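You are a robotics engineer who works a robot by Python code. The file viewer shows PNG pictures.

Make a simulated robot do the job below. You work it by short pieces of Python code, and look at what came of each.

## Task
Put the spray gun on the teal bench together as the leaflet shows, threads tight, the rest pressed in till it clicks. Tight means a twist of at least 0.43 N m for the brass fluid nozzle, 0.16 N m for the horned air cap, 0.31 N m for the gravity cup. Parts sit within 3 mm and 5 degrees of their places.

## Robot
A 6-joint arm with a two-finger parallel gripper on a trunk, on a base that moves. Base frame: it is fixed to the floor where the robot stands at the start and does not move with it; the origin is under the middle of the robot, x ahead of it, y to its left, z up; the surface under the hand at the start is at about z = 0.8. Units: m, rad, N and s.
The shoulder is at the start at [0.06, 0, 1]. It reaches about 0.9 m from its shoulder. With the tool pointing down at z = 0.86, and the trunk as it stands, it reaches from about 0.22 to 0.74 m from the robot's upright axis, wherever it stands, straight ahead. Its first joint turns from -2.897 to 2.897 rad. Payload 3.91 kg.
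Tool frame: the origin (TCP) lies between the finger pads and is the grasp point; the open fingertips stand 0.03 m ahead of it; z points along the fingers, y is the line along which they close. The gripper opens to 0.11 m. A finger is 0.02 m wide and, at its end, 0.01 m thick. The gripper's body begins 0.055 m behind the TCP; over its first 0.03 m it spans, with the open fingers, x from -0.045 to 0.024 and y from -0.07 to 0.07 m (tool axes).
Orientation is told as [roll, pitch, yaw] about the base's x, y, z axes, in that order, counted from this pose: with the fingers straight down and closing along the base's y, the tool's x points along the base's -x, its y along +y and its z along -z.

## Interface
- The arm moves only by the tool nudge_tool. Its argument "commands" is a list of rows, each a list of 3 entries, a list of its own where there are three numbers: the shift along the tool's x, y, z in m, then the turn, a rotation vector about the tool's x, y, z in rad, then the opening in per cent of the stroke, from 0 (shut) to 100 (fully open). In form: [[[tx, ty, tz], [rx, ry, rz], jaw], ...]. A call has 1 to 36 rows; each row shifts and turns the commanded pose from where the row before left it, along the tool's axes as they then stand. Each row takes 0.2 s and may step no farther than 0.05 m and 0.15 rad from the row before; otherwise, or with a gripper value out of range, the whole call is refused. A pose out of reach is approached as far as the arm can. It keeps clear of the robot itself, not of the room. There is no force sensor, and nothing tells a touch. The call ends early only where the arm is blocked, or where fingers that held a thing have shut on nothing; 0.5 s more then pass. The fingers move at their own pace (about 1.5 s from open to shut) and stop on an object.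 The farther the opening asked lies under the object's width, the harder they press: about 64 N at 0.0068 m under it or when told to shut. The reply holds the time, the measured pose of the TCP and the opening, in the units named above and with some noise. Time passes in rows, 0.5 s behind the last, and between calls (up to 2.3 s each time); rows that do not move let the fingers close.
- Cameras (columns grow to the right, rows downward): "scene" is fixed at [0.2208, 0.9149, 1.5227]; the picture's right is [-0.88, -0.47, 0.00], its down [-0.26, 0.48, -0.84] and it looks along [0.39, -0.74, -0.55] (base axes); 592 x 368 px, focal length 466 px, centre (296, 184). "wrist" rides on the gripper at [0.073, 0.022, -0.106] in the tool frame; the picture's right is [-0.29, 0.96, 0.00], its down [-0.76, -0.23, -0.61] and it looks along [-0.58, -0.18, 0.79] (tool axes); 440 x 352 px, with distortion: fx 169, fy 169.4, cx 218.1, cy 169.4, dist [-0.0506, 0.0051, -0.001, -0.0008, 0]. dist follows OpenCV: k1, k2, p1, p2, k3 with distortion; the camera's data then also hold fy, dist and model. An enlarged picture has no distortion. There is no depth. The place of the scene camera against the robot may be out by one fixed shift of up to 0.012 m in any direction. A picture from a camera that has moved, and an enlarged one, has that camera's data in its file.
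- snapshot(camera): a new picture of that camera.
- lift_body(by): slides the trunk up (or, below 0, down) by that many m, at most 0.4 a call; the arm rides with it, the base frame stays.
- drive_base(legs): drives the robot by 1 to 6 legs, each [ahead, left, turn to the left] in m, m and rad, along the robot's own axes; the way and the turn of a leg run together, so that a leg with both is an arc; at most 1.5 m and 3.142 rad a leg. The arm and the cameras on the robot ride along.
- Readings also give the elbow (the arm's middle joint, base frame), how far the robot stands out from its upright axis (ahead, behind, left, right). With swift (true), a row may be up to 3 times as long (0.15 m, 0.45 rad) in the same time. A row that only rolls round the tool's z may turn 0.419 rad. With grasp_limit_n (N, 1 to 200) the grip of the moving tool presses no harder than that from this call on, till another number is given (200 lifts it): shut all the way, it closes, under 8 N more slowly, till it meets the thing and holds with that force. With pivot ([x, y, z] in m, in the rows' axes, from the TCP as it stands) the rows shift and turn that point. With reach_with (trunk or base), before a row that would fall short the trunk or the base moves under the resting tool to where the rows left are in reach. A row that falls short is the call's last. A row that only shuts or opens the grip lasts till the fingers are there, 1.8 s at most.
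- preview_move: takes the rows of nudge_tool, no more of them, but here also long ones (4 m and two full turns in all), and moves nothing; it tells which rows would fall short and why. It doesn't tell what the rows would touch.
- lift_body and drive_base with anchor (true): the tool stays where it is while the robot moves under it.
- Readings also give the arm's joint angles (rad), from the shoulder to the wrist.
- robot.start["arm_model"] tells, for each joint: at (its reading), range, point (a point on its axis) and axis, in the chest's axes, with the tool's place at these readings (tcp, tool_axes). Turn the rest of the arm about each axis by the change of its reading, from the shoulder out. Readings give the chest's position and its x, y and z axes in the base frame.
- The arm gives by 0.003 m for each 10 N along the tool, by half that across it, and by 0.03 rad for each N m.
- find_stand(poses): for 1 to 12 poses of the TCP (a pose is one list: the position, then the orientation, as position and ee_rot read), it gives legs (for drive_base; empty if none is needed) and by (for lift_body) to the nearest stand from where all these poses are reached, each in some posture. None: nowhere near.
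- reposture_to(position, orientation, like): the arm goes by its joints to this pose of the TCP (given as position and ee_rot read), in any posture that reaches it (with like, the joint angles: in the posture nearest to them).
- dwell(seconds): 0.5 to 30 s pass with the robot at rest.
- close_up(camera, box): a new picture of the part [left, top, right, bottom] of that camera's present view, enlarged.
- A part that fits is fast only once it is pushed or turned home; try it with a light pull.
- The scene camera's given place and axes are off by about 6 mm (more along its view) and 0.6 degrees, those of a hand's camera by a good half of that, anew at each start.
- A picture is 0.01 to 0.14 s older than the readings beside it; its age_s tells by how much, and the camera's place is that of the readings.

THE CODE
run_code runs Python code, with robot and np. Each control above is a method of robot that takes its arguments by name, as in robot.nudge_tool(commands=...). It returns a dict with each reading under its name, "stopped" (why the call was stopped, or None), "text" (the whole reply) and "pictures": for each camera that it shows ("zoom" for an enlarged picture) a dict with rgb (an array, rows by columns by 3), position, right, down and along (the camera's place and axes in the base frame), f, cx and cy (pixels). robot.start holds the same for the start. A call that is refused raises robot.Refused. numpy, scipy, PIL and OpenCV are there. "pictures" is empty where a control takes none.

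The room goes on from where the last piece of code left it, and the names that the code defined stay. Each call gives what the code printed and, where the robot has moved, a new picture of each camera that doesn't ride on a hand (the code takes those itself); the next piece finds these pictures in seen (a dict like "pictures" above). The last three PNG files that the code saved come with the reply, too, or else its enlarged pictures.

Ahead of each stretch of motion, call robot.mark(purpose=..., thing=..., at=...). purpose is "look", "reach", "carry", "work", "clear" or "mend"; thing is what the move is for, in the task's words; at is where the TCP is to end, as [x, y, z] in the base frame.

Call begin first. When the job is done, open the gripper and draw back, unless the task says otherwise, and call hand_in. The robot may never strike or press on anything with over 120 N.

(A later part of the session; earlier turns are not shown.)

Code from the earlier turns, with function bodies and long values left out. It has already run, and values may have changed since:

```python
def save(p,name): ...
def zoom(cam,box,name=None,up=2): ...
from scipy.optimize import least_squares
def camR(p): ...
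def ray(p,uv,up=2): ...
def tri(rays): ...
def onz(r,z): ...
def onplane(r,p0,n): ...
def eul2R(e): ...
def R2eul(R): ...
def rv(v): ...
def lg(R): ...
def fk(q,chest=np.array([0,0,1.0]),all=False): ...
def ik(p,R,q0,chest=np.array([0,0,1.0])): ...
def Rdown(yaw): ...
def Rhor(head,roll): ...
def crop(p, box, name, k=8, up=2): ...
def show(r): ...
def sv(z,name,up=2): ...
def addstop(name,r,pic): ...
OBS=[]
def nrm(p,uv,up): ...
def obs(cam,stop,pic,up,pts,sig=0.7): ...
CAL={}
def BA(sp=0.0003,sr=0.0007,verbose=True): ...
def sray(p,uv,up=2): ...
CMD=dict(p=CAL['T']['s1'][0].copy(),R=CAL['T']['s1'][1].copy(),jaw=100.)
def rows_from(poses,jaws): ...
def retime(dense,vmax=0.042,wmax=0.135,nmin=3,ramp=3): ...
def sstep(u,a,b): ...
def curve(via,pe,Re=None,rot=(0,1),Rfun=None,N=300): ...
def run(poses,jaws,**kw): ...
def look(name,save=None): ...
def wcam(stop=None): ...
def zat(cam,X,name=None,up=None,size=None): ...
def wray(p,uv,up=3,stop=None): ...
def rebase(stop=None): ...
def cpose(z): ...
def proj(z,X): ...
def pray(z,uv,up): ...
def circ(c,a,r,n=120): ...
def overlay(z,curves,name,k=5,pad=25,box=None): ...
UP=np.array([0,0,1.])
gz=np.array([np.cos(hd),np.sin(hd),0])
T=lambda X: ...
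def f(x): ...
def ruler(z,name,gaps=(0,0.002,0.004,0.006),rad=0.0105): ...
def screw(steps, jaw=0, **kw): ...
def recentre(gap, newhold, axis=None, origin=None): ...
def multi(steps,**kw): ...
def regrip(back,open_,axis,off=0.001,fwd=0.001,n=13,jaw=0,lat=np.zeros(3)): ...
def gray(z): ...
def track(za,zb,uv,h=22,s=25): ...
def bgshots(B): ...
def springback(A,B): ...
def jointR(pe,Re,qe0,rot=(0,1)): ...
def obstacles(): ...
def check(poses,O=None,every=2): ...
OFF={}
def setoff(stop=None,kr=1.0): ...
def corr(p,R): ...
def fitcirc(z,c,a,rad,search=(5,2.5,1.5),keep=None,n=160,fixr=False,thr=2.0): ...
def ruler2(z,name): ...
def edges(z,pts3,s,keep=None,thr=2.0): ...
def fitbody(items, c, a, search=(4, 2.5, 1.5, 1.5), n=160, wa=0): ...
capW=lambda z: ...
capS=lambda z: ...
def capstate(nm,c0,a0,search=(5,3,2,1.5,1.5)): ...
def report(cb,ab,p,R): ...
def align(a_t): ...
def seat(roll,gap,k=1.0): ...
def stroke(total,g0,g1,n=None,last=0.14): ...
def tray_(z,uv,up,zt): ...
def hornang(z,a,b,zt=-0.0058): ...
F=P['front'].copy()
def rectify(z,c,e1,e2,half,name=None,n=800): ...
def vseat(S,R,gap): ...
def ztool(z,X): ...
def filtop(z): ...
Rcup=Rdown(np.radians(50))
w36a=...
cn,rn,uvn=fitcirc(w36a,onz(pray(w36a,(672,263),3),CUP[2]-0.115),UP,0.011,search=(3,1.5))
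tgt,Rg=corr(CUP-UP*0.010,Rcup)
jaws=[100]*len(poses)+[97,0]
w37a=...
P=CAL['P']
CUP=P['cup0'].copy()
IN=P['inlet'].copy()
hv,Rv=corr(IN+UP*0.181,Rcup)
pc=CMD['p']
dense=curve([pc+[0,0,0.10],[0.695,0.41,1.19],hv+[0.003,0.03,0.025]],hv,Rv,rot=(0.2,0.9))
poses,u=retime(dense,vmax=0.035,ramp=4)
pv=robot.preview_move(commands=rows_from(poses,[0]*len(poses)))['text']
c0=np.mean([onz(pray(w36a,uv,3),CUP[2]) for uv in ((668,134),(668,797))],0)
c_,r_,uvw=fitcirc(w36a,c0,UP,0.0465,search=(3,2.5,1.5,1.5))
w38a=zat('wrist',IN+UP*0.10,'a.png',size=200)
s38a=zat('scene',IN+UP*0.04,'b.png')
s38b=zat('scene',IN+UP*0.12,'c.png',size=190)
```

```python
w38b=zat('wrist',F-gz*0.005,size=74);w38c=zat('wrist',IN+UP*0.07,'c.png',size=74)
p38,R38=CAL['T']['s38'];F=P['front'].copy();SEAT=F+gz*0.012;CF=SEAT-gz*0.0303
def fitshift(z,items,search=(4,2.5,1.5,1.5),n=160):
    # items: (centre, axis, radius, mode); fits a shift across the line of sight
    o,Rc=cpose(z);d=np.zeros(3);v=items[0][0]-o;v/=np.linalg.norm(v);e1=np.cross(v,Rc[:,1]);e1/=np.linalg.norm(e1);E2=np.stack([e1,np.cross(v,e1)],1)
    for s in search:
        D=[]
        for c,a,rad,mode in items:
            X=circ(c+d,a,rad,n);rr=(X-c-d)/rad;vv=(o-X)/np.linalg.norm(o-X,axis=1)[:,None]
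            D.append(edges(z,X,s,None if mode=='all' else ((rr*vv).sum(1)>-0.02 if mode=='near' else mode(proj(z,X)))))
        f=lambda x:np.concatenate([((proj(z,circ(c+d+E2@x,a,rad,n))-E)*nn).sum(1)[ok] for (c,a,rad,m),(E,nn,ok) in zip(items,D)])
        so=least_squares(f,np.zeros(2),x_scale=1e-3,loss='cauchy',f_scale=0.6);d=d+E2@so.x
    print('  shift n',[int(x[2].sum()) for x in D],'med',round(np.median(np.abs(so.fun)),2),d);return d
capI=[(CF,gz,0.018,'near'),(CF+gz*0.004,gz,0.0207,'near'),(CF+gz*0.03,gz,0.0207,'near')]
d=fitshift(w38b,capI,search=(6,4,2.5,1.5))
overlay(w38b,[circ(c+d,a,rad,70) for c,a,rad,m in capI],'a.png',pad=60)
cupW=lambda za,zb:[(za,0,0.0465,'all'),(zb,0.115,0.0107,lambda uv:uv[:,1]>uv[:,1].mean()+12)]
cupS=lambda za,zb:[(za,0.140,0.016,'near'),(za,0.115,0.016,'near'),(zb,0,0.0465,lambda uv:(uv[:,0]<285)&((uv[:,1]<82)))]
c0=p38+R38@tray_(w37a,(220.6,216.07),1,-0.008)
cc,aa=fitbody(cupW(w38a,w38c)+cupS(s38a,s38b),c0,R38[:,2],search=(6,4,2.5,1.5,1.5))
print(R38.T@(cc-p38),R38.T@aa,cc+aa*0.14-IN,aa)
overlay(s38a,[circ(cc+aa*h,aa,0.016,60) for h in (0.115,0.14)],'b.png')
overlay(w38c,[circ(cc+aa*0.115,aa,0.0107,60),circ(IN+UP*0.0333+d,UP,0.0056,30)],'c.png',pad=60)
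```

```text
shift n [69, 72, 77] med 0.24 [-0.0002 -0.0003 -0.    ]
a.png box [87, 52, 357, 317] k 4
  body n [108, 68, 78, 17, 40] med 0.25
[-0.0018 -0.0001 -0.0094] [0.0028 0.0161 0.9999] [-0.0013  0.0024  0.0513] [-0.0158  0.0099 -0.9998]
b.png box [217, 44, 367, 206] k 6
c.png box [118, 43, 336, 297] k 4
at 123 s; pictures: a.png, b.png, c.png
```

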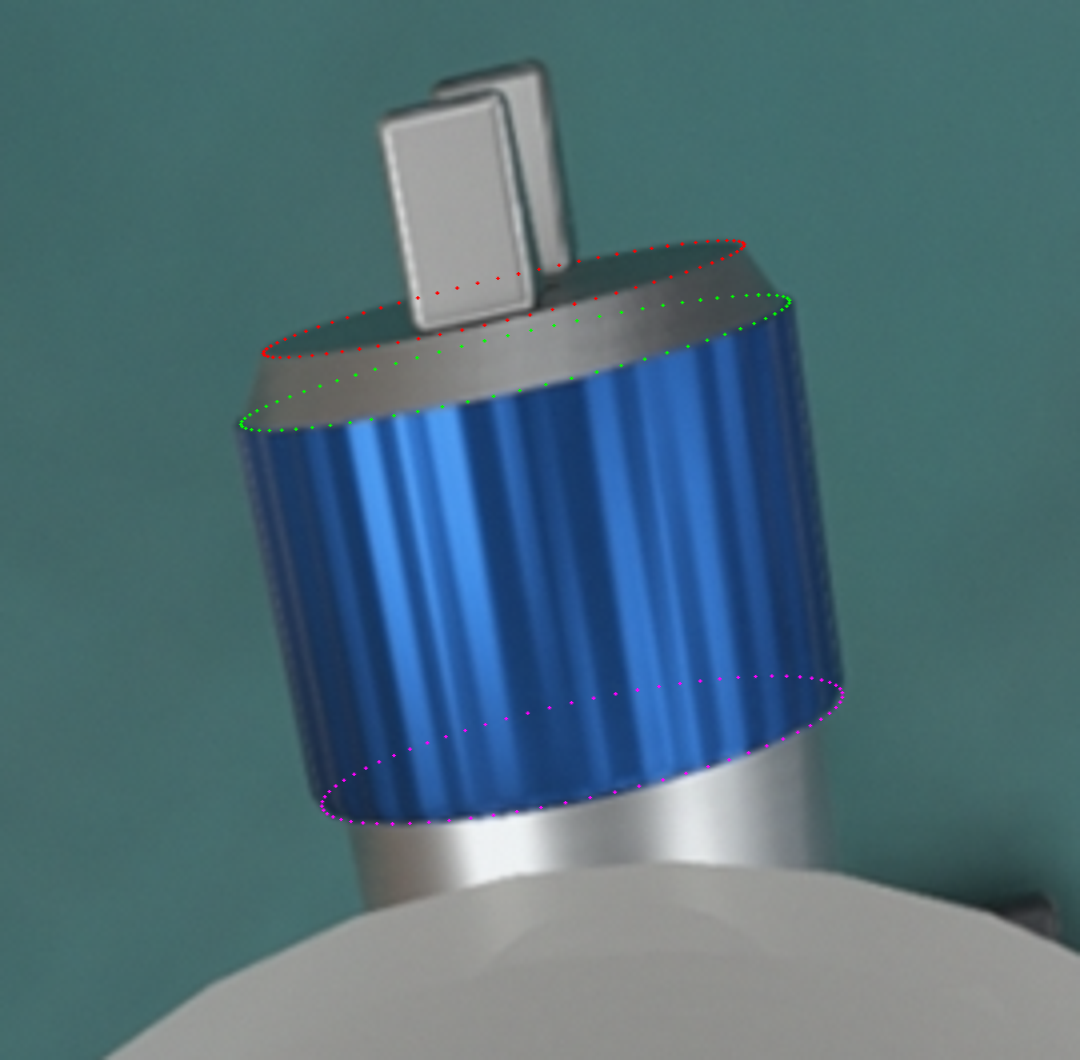

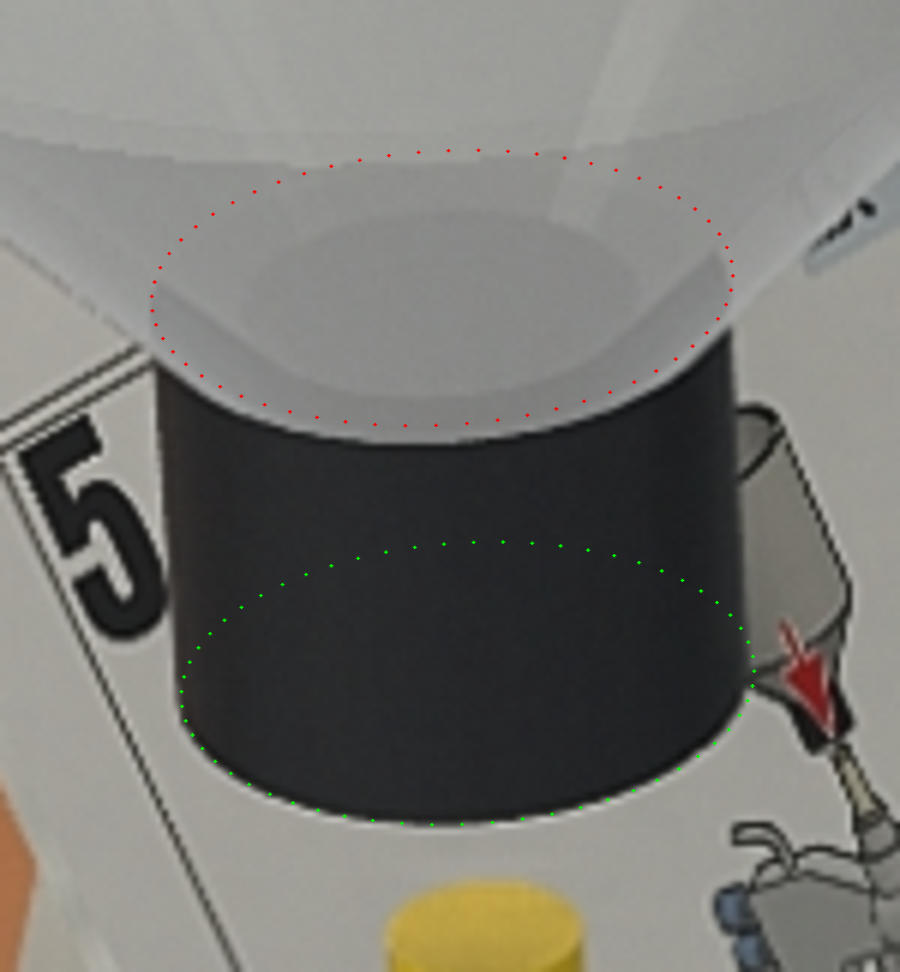

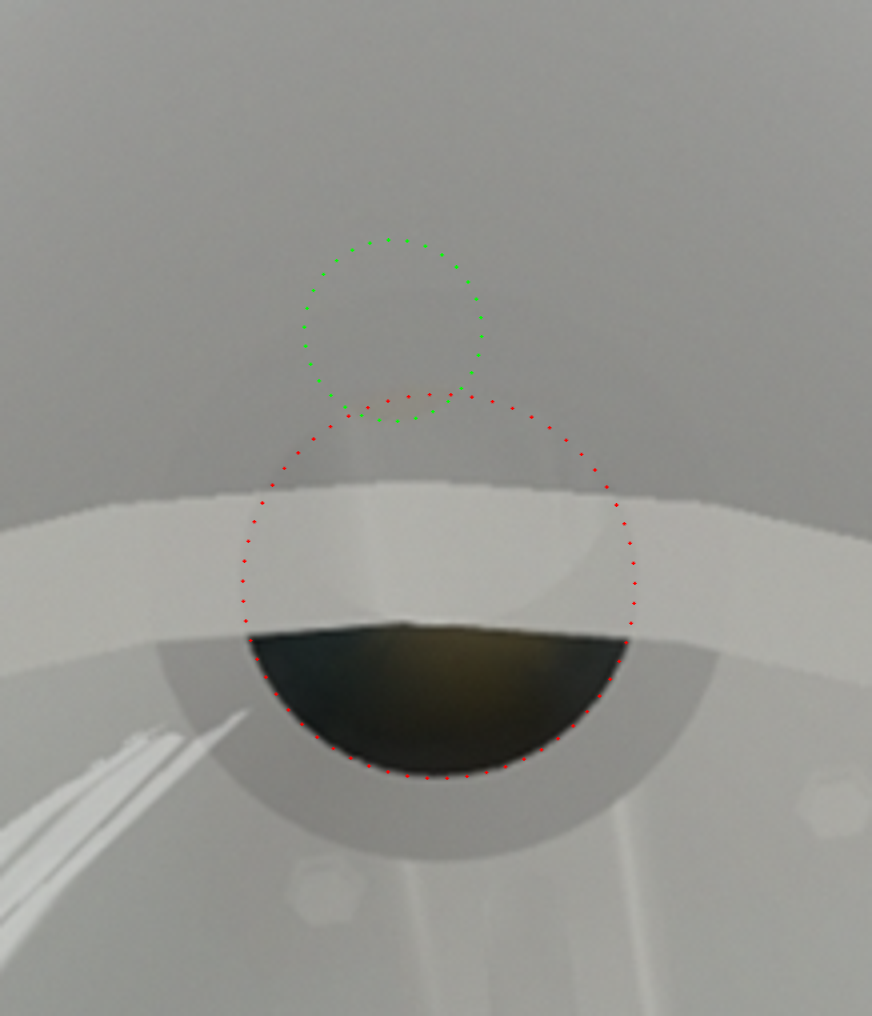

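```python
cupW=lambda za,zb:[(za,0,0.0465,'all'),(zb,0.116,0.0107,lambda uv:uv[:,1]>uv[:,1].mean()+14)]
cupS=lambda za:[(za,0.140,0.0159,'near'),(za,0.116,0.0159,'near')]
def cupstate(stop,wa,wb,wc,sa,c0,a0):
    d=fitshift(wb,capI,search=(6,4,2.5,1.5))
    p,R=CAL['T'][stop];p=p-d;CAL['T'][stop]=(p,R)
    cc,aa=fitbody(cupW(wa,wc)+cupS(sa),p+R@c0,R@a0,search=(5,4,2.5,1.5,1.5))
    print('rim in tool',R.T@(cc-p),'axis',R.T@aa,'| neck-inlet',cc+aa*0.14-IN,'axis',aa);return cc,aa,p,R
cc,aa,p,R=cupstate('s38',w38a,w38b,w38c,s38a,R38.T@(cc-p38),R38.T@aa)
setoff('s38');a_t=R.T@aa;rim_t=R.T@(cc-p);hold=rim_t+a_t*0.14;yaw=np.radians(50)
def cseat(yaw,g,k=1.0):
    Rr=Rdown(yaw)@rv(lg(align(a_t))*k);return corr(IN+UP*g-Rr@hold,Rr)
poses=[cseat(yaw,0.046,0.6)]+[cseat(yaw,g) for g in (0.038,0.028,0.018,0.010,0.005,0.002)]
robot.mark(purpose='carry',thing='gravity cup',at=cseat(yaw,-0.008)[0].tolist())
r=run(poses,0)
def cuppics(nm):
    look(nm);p,R=CAL['T'][nm];c=p+R@rim_t
    return zat('wrist',c-UP*0.08,size=200),zat('wrist',F-gz*0.005,size=74),zat('wrist',c-UP*0.115,'a.png',size=74),zat('scene',IN+UP*0.02,'b.png')
z39=cuppics('s39');cc,aa,p,R=cupstate('s39',*z39,rim_t,a_t)
overlay(z39[2],[circ(cc+aa*0.116,aa,0.0107,60),circ(IN+UP*0.0333,UP,0.0056,30)],'a.png',pad=60)
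overlay(z39[1],[circ(c,a,rad,70) for c,a,rad,m in capI],'c.png',pad=60)
```

```text
shift n [69, 72, 77] med 0.24 [-0.0002 -0.0003 -0.    ]
  body n [107, 33, 78, 77] med 0.24
rim in tool [-0.0018 -0.0001 -0.0095] axis [0.0022 0.0194 0.9998] | neck-inlet [-0.0014  0.003   0.0515] axis [-0.0179  0.0124 -0.9998]
true-cmd [ 0.0003 -0.      0.0005] [0.0007 0.0027 0.0014]
t 124.6 pos [0.6675, 0.2231, 1.1278] rot [-0.021, -0.005, 0.875] gap 0.0917 q [-0.033, 0.559, 0.0, 1.073, -0.009, 1.491, -0.838] stop None
 rows 7 err [ 0.0007 -0.0018  0.0011] [ 0.0018 -0.0004  0.0037] chest [0.103, 0.207, 1.0585]
 cam-derived err [ 0.0011 -0.001   0.0006] [0.0033 0.0008 0.0026]
  shift n [77, 74, 35] med 0.22 [0.0006 0.0002 0.0001]
  body n [110, 65, 78, 76] med 0.26
rim in tool [-0.0019 -0.0001 -0.0092] axis [0.0006 0.0162 0.9999] | neck-inlet [ 0.001  -0.0009  0.0018] axis [ 0.0054  0.0018 -1.    ]
a.png box [107, 69, 325, 285] k 5
c.png box [74, 44, 367, 334] k 3
at 125 s; pictures: scene, b.png, a.png, c.png
```

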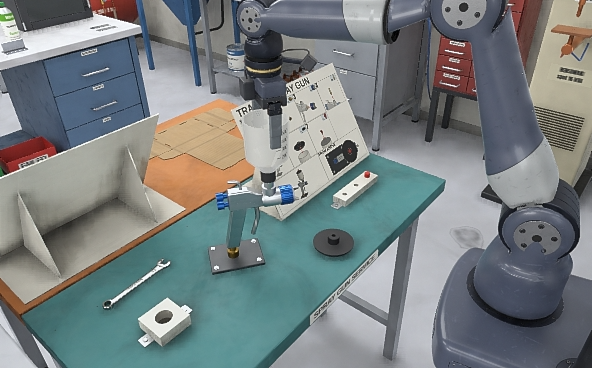

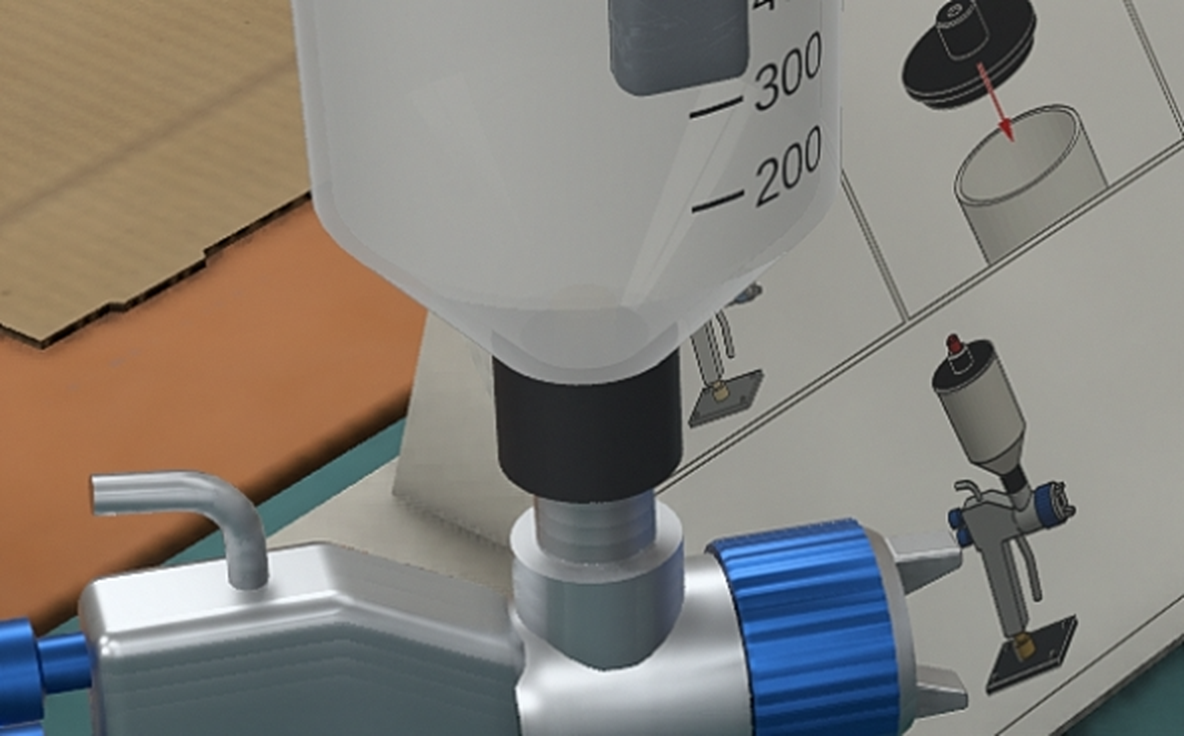

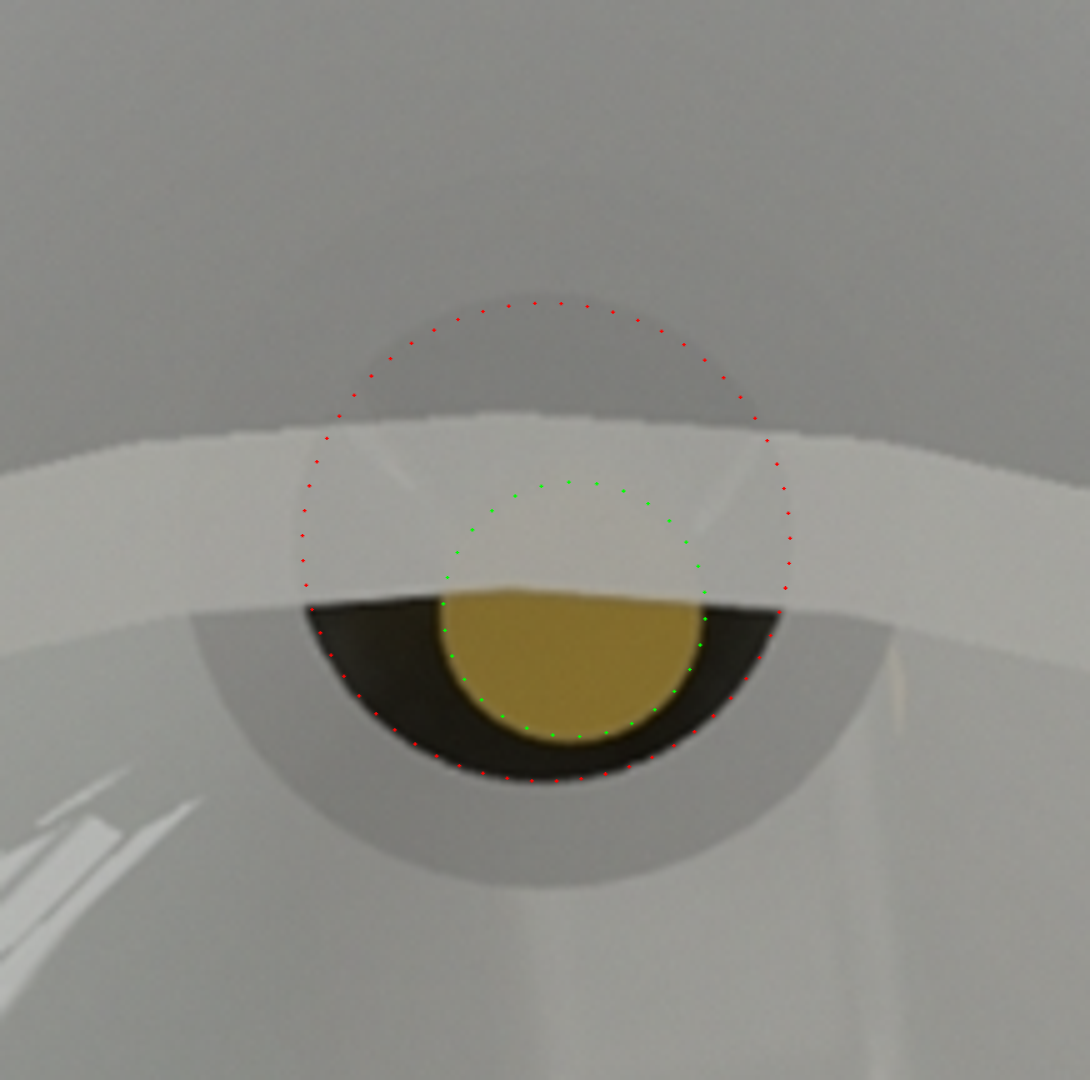

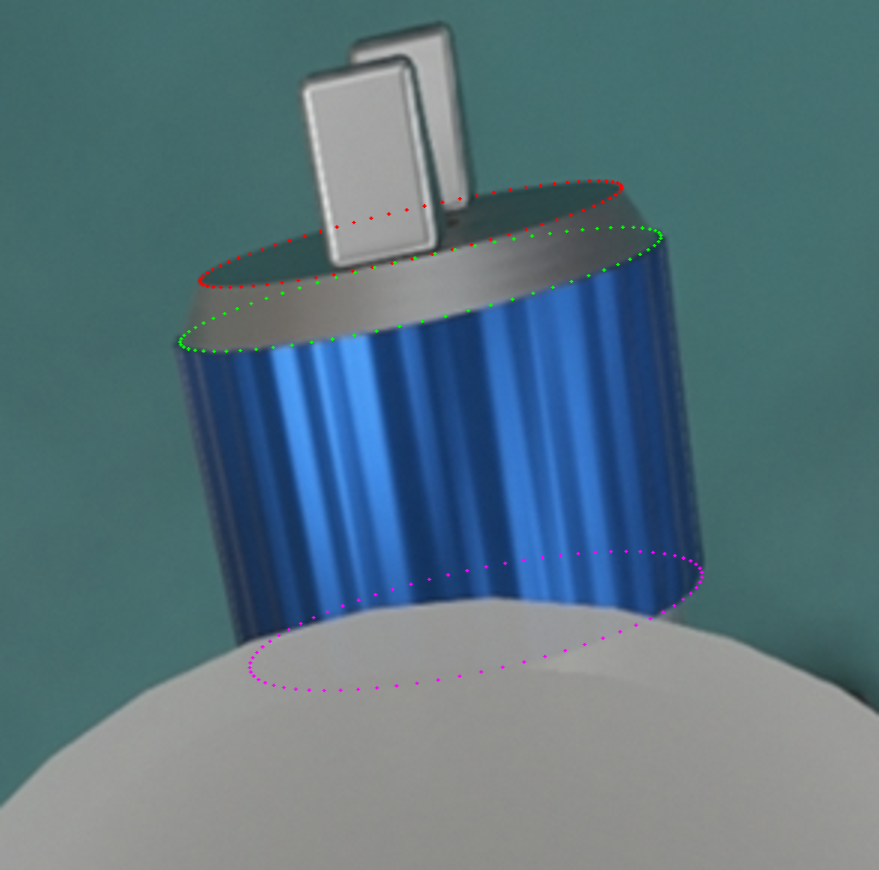

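```python
setoff('s39');a_t=R.T@aa;rim_t=R.T@(cc-p);hold=rim_t+a_t*0.14
poses=[cseat(yaw,g) for g in (0.0015,0.0008,-0.001,-0.0035,-0.006,-0.008,-0.010,-0.0115,-0.0115)]
robot.mark(purpose='carry',thing='gravity cup',at=poses[-1][0].tolist())
r=run(poses,0)
z40=cuppics('s40');cc,aa,p,R=cupstate('s40',*z40,rim_t,a_t)
overlay(z40[2],[circ(cc+aa*0.116,aa,0.0107,60),circ(IN+UP*0.0333,UP,0.0056,30)],'a.png',pad=60)
def ruler4(z,name):
    cs=[circ(IN+UP*g,UP,0.0159,40) for g in (-0.014,-0.012,-0.010,-0.008)];c=proj(z,IN)[0]
    overlay(z,cs,name,box=[int(c[0]-65),int(c[1]-50),int(c[0]+65),int(c[1]+80)])
ruler4(z40[3],'b.png')
```

```text
true-cmd [ 0.0005 -0.0013  0.0005] [0.0033 0.0008 0.0026]
t 126.5 pos [0.6675, 0.2248, 1.1164] rot [-0.019, 0.003, 0.873] gap 0.0917 q [-0.038, 0.567, 0.0, 1.096, -0.014, 1.466, -0.831] stop None
 rows 9 err [ 0.001  -0.0013  0.0029] [-0.0013  0.0009  0.0029] chest [0.1032, 0.2068, 1.0586]
 cam-derived err [ 0.0004 -0.0001  0.0015] [-0.0007  0.0021  0.0041]
  shift n [77, 75, 7] med 0.19 [-0.0009  0.0009 -0.0001]
  body n [102, 18, 78, 77] med 0.21
rim in tool [-0.0016 -0.0001 -0.0097] axis [0.0023 0.0161 0.9999] | neck-inlet [ 0.0003 -0.0006 -0.01  ] axis [-0.0023 -0.0053 -1.    ]
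a.png box [106, 62, 324, 292] k 4
b.png box [231, 182, 361, 312] k 8
at 127 s; pictures: scene, a.png, b.png
```

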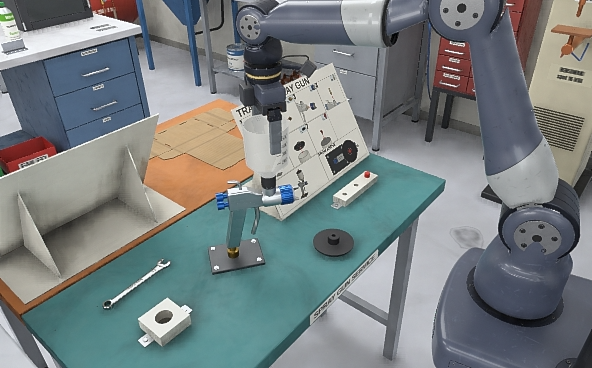

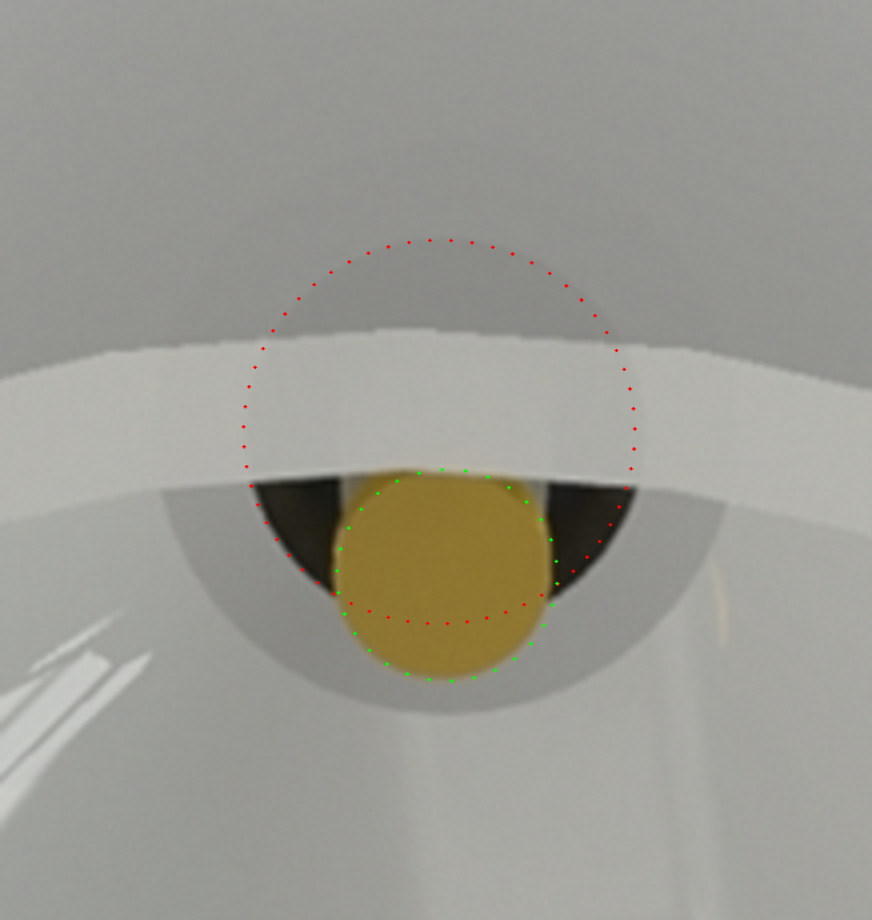

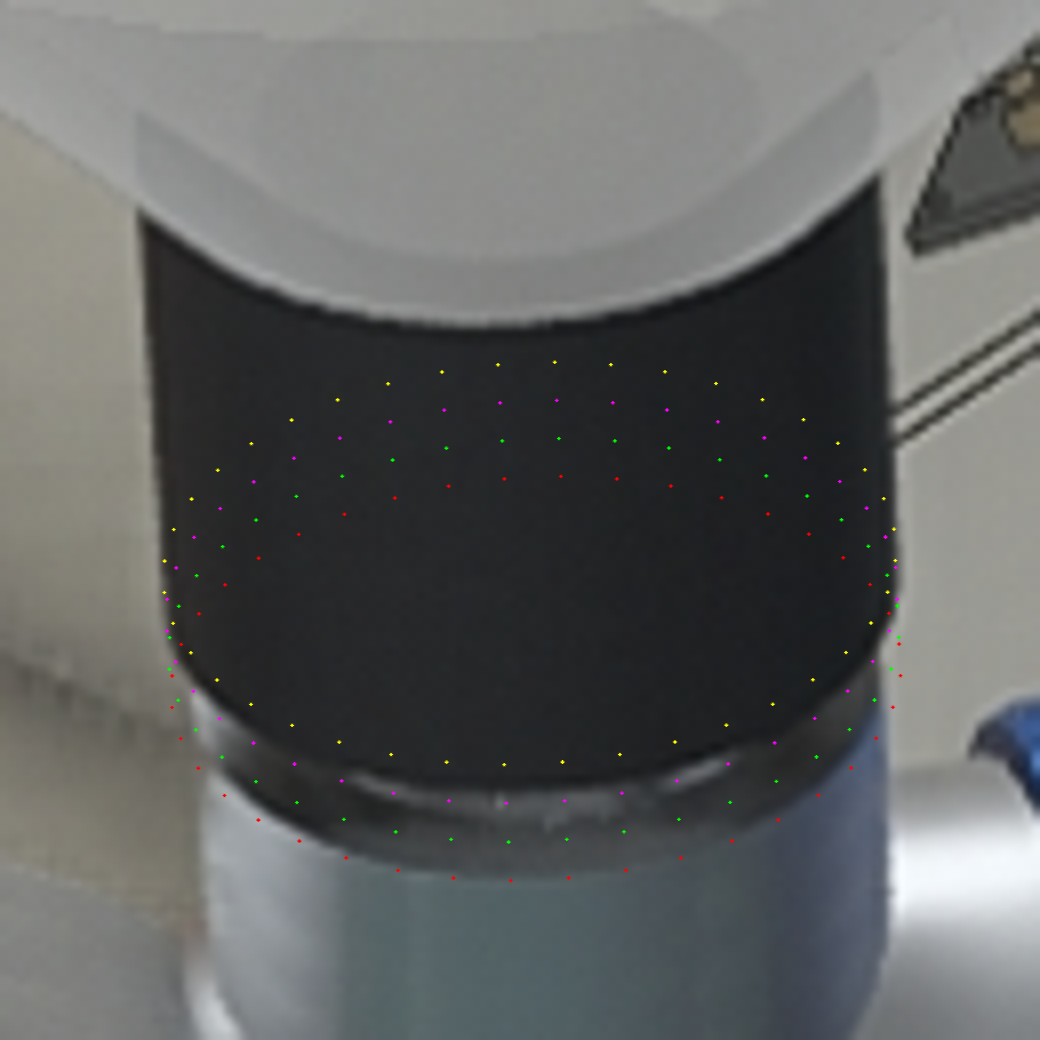

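```python
ang=yaw-np.cumsum([0.08]+[0.147]*24+[0.09])
poses=[cseat(a,-0.0115-0.0005*(yaw-a)/3.7) for a in ang]
print(robot.preview_move(commands=rows_from(poses,[0]*len(poses)))['text'])
robot.mark(purpose='work',thing='gravity cup',at=poses[-1][0].tolist())
r=run(poses,0);yaw=ang[-1];print([l for l in r['text'].split('\n') if 'allow' in l])
def neckz(z,g0):
    c=IN+UP*g0;d=fitshift(z,[(c,UP,0.0159,'near'),(c+UP*0.024,UP,0.0159,'near')],search=(3,2,1.5))
    u0,u1=proj(z,[c,c+UP*0.001]);return g0*1000+(proj(z,c+d)[0]-u0)@(u1-u0)/((u1-u0)@(u1-u0))
look('s41');s41a=zat('scene',IN+UP*0.02);ruler4(s41a,'b.png');w41a=zat('wrist',IN+UP*0.09,'a.png',size=200)
print(neckz(z40[3],-0.0095),neckz(s41a,-0.0103))
```

```text
every row is in reach
t 132.1 pos [0.6686, 0.2283, 1.1148] rot [-0.019, -0.002, -2.824] gap 0.0917 q [-0.03, 0.588, 0.0, 1.066, 0.017, 1.492, 2.855] stop None
 rows 26 err [-0.0009  0.0001  0.0018] [0.0056 0.003  0.0039] chest [0.1024, 0.2054, 1.0584]
["joints allow a turn about the tool's z of: [0.0, -5.76]"]
 cam-derived err [-0.      0.0003  0.003 ] [0.0056 0.0017 0.0039]
b.png box [231, 182, 361, 312] k 8
  shift n [79, 79] med 0.14 [-0.0001  0.     -0.0001]
  shift n [72, 80] med 0.13 [-0.0001  0.0001 -0.0001]
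-9.587960775763735 -10.49837065097169
at 132 s; pictures: scene, b.png, a.png
```

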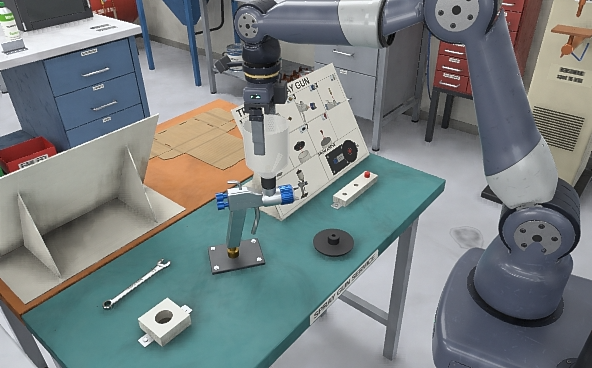

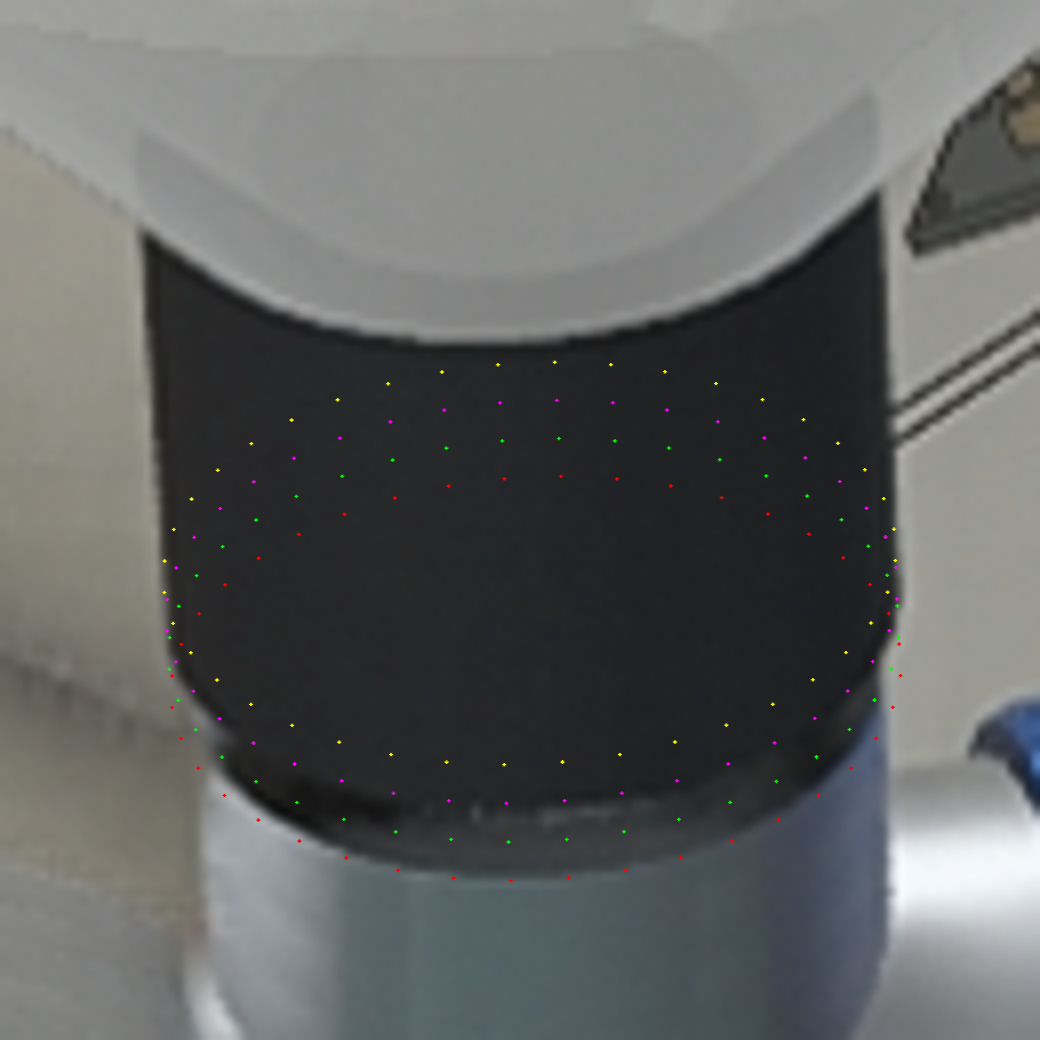

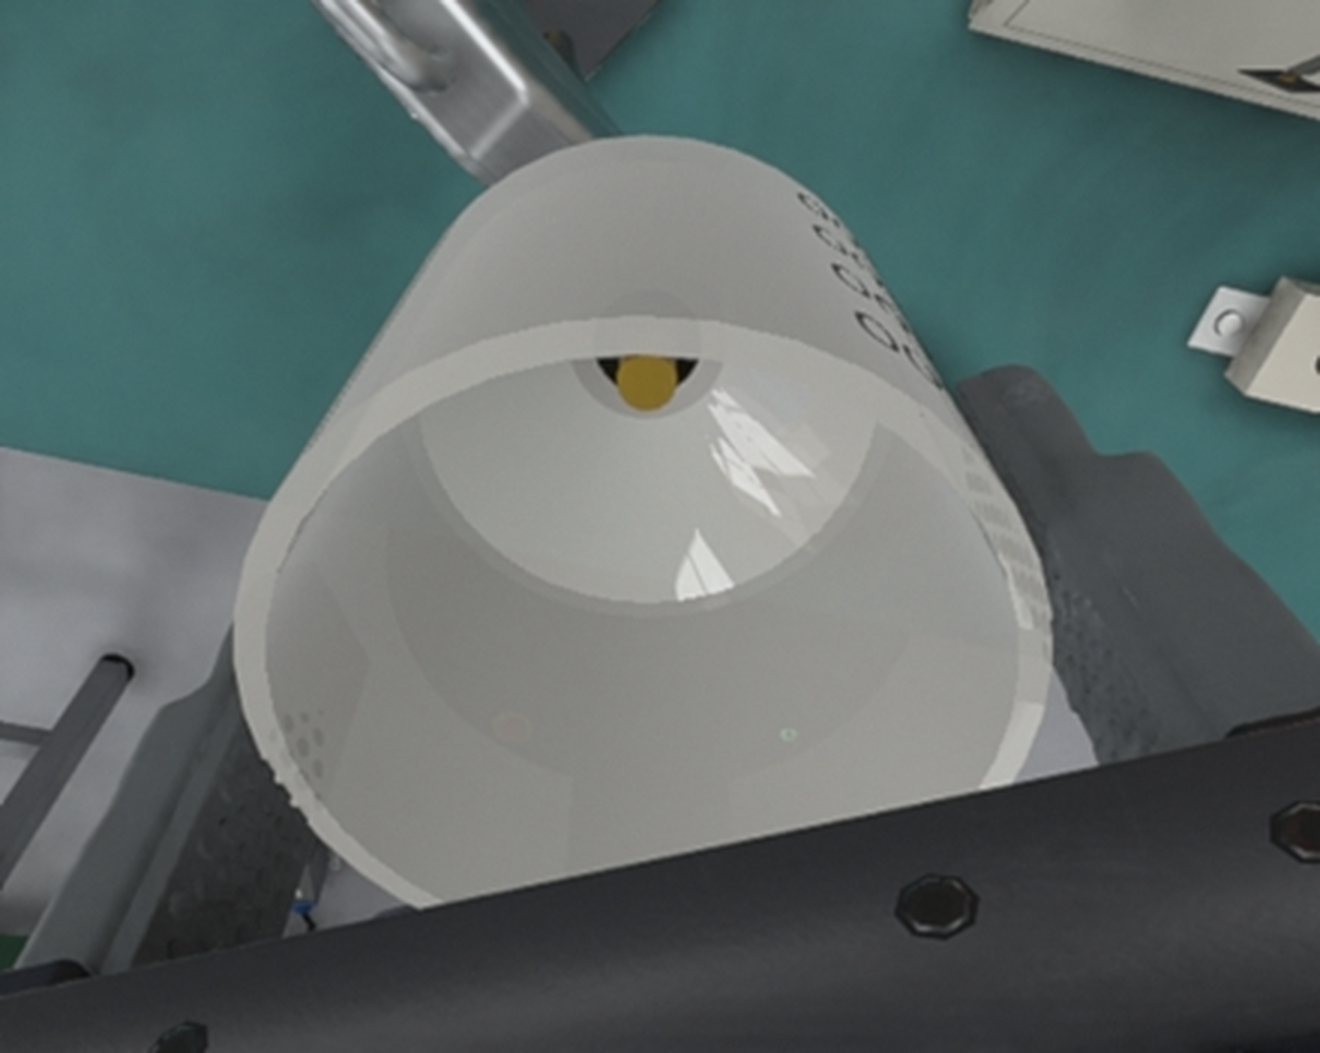

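```python
p_rel=cseat(yaw,-0.0107)
OFF['p']=np.array([0.0004,-0.0008,0.0005]);a_t=np.array([0,0,1.]);hold=np.array([0,0,0.1305])
def cstroke(total,g0,g1,n=None,last=0.14):
    s=np.sign(total);n=n or int(np.ceil((abs(total)-0.135-last)/0.41))
    inc=[0.135]+[(abs(total)-0.135-last)/n]*n+[last];a=yaw-s*np.cumsum(inc)
    return [cseat(x,g0) for x in a[:-1]]+[cseat(a[-1],g1)],a[-1]
back,yaw=cstroke(-5.7,-0.0105,-0.0105)
fwd,yaw=cstroke(5.7,-0.0113,-0.0119)
poses=[p_rel,p_rel]+back+[back[-1]]*2+fwd;jaws=[0,95]+[95]*len(back)+[95,0]+[0]*len(fwd)
robot.mark(purpose='work',thing='gravity cup',at=poses[-1][0].tolist())
r=run(poses,jaws,grasp_limit_n=15)
look('s42');s42a=zat('scene',IN+UP*0.02);ruler4(s42a,'b.png');w42a=zat('wrist',IN+UP*0.09,'a.png',size=200)
print(neckz(s42a,-0.0118))
def rimtool(z):
    p,R=CAL['T'][z['stop']];c,rr,uv=fitcirc(z,p+R@np.array([0,0,-0.0095]),R[:,2],0.0465,search=(5,3,1.5,1.5));print('rim in tool',R.T@(c-p),rr)
rimtool(w42a)
```

```text
t 140.9 pos [0.6685, 0.2268, 1.1127] rot [0.003, 0.0, -2.823] gap 0.0918 q [-0.035, 0.579, 0.0, 1.084, -0.002, 1.478, 2.861] stop None
 rows 36 err [ 0.0007 -0.0003 -0.0001] [ 0.0004 -0.0001  0.0049] chest [0.1027, 0.2058, 1.0584]
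 cam-derived err [-0.0009 -0.0006  0.0013] [0.0009 0.0026 0.0049]
b.png box [231, 182, 361, 312] k 8
  shift n [61, 78] med 0.13 [-0.  0. -0.]
-11.857755079891268
  fit n 123 med 0.14 r 0.04645 uv [218.8397 236.0161]
rim in tool [ 0.0002 -0.     -0.0094] 0.04644729025283981
at 141 s; pictures: scene, b.png, a.png
```

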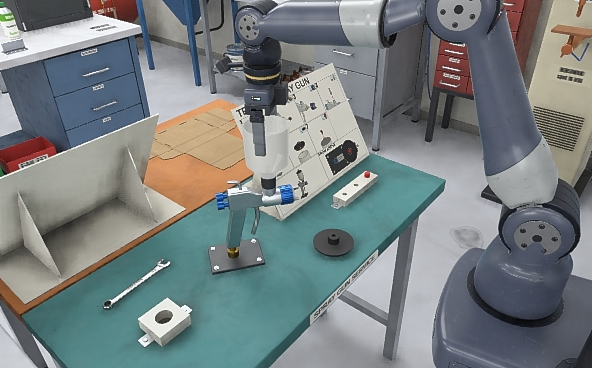

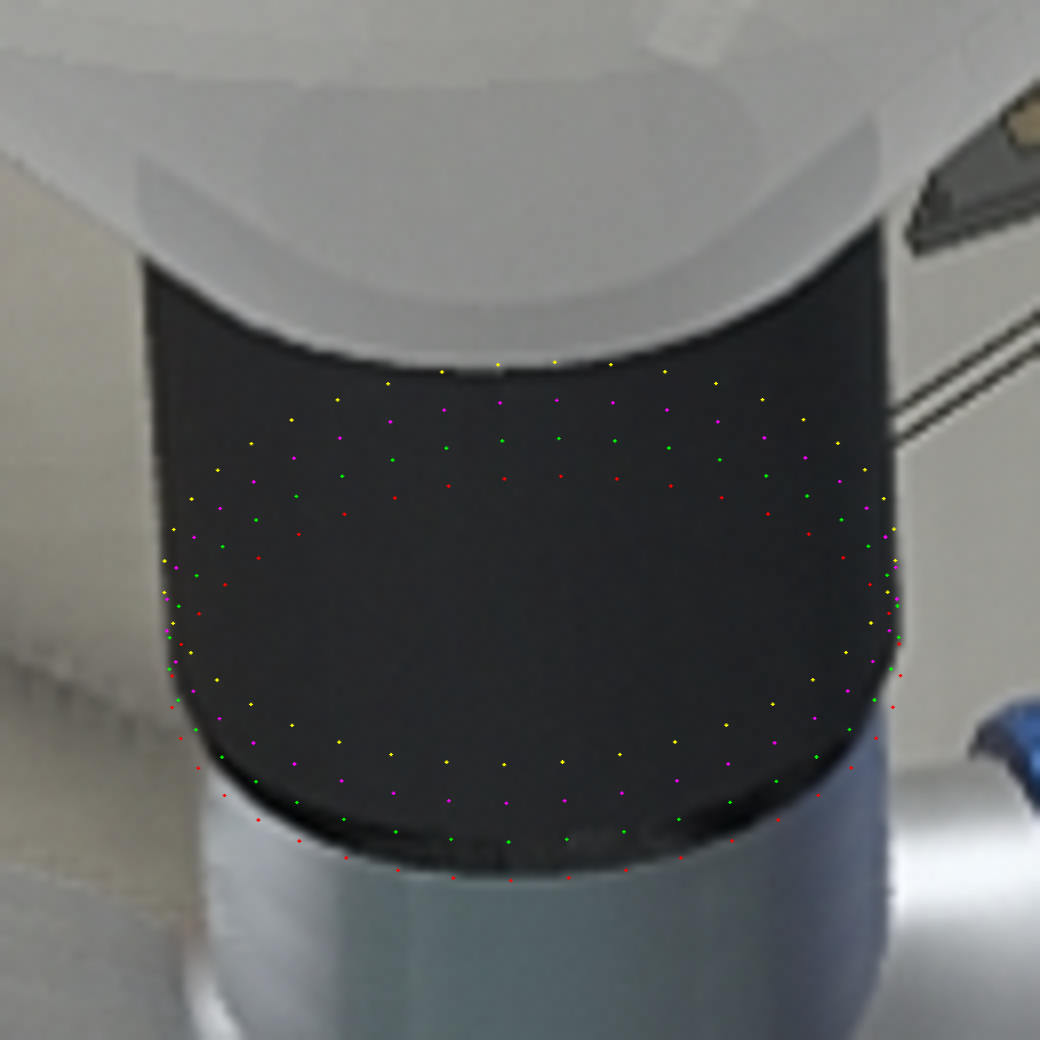

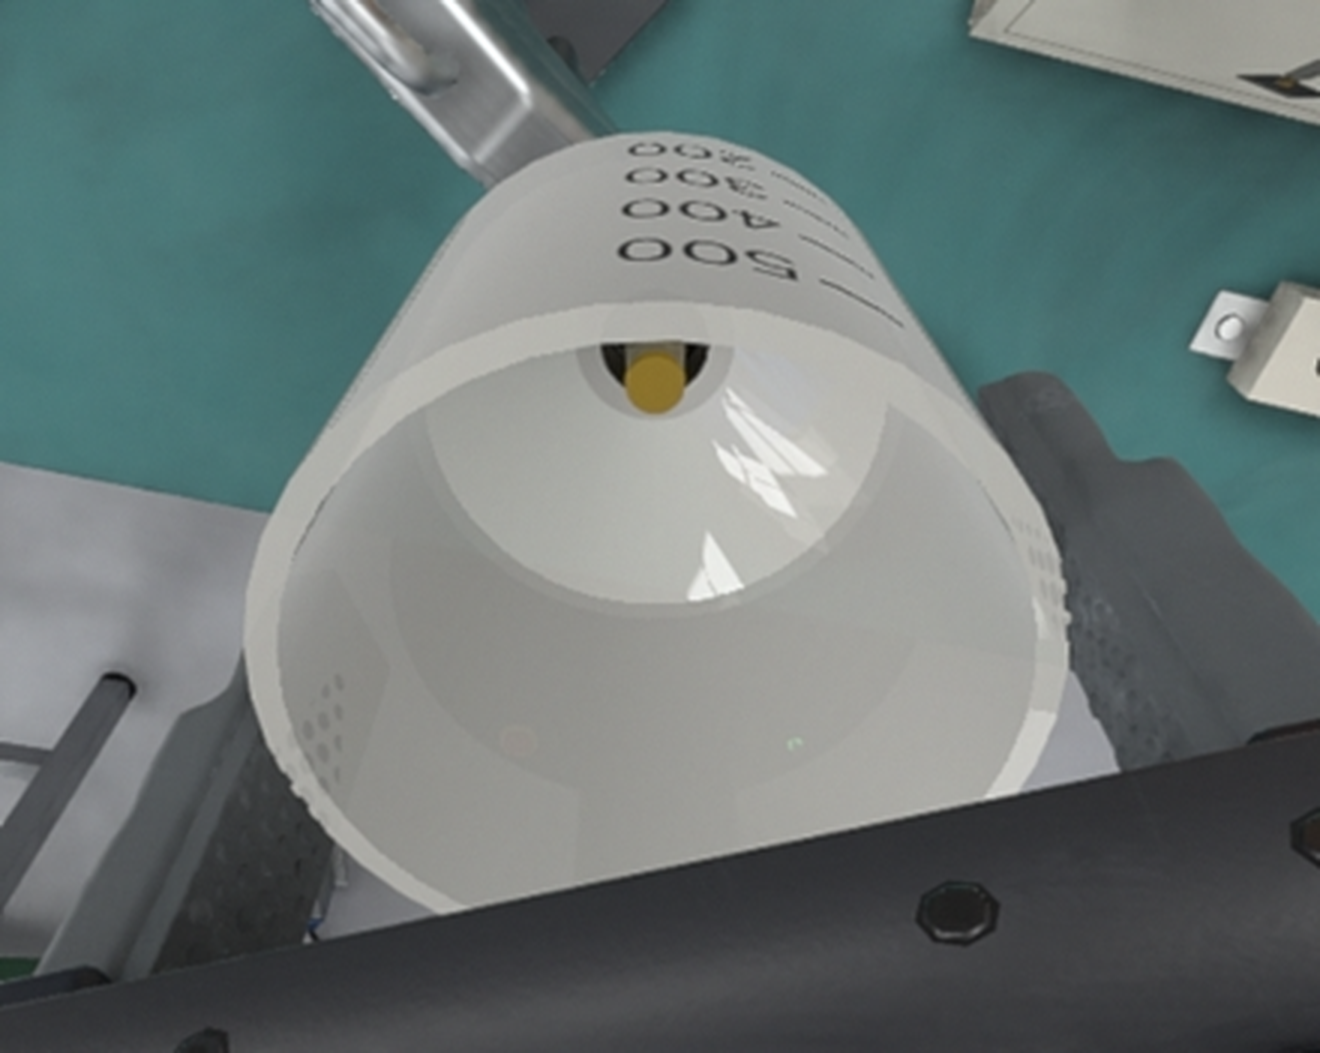

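```python
cur=(CMD['p'].copy(),CMD['R'].copy())
back,yaw=cstroke(-5.7,-0.0119,-0.0119)
fwd,yaw=cstroke(5.7,-0.0126,-0.0132)
poses=[cur]+back+[back[-1]]*2+fwd;jaws=[95]+[95]*len(back)+[95,0]+[0]*len(fwd)
robot.mark(purpose='work',thing='gravity cup',at=poses[-1][0].tolist())
r=run(poses,jaws)
look('s43');s43a=zat('scene',IN+UP*0.02);ruler4(s43a,'b.png');w43a=zat('wrist',IN+UP*0.09,'a.png',size=200)
print(neckz(s43a,-0.0132));rimtool(w43a)
```

```text
t 149.5 pos [0.6686, 0.2253, 1.1134] rot [0.0, 0.001, -2.825] gap 0.0919 q [-0.035, 0.579, 0.0, 1.087, 0.0, 1.473, 2.862] stop None
 rows 35 err [ 0.0008 -0.0018  0.0019] [ 0.0036 -0.0001  0.0029] chest [0.1027, 0.2055, 1.0584]
 cam-derived err [0.0002 0.0002 0.0008] [0.0029 0.0012 0.0038]
b.png box [231, 182, 361, 312] k 8
  shift n [80, 79] med 0.26 [-0.0001  0.     -0.0001]
-13.34200518690247
  fit n 120 med 0.13 r 0.04646 uv [216.8793 232.5992]
rim in tool [-0.0002 -0.     -0.0096] 0.04646188227237164
at 150 s; pictures: scene, b.png, a.png
```

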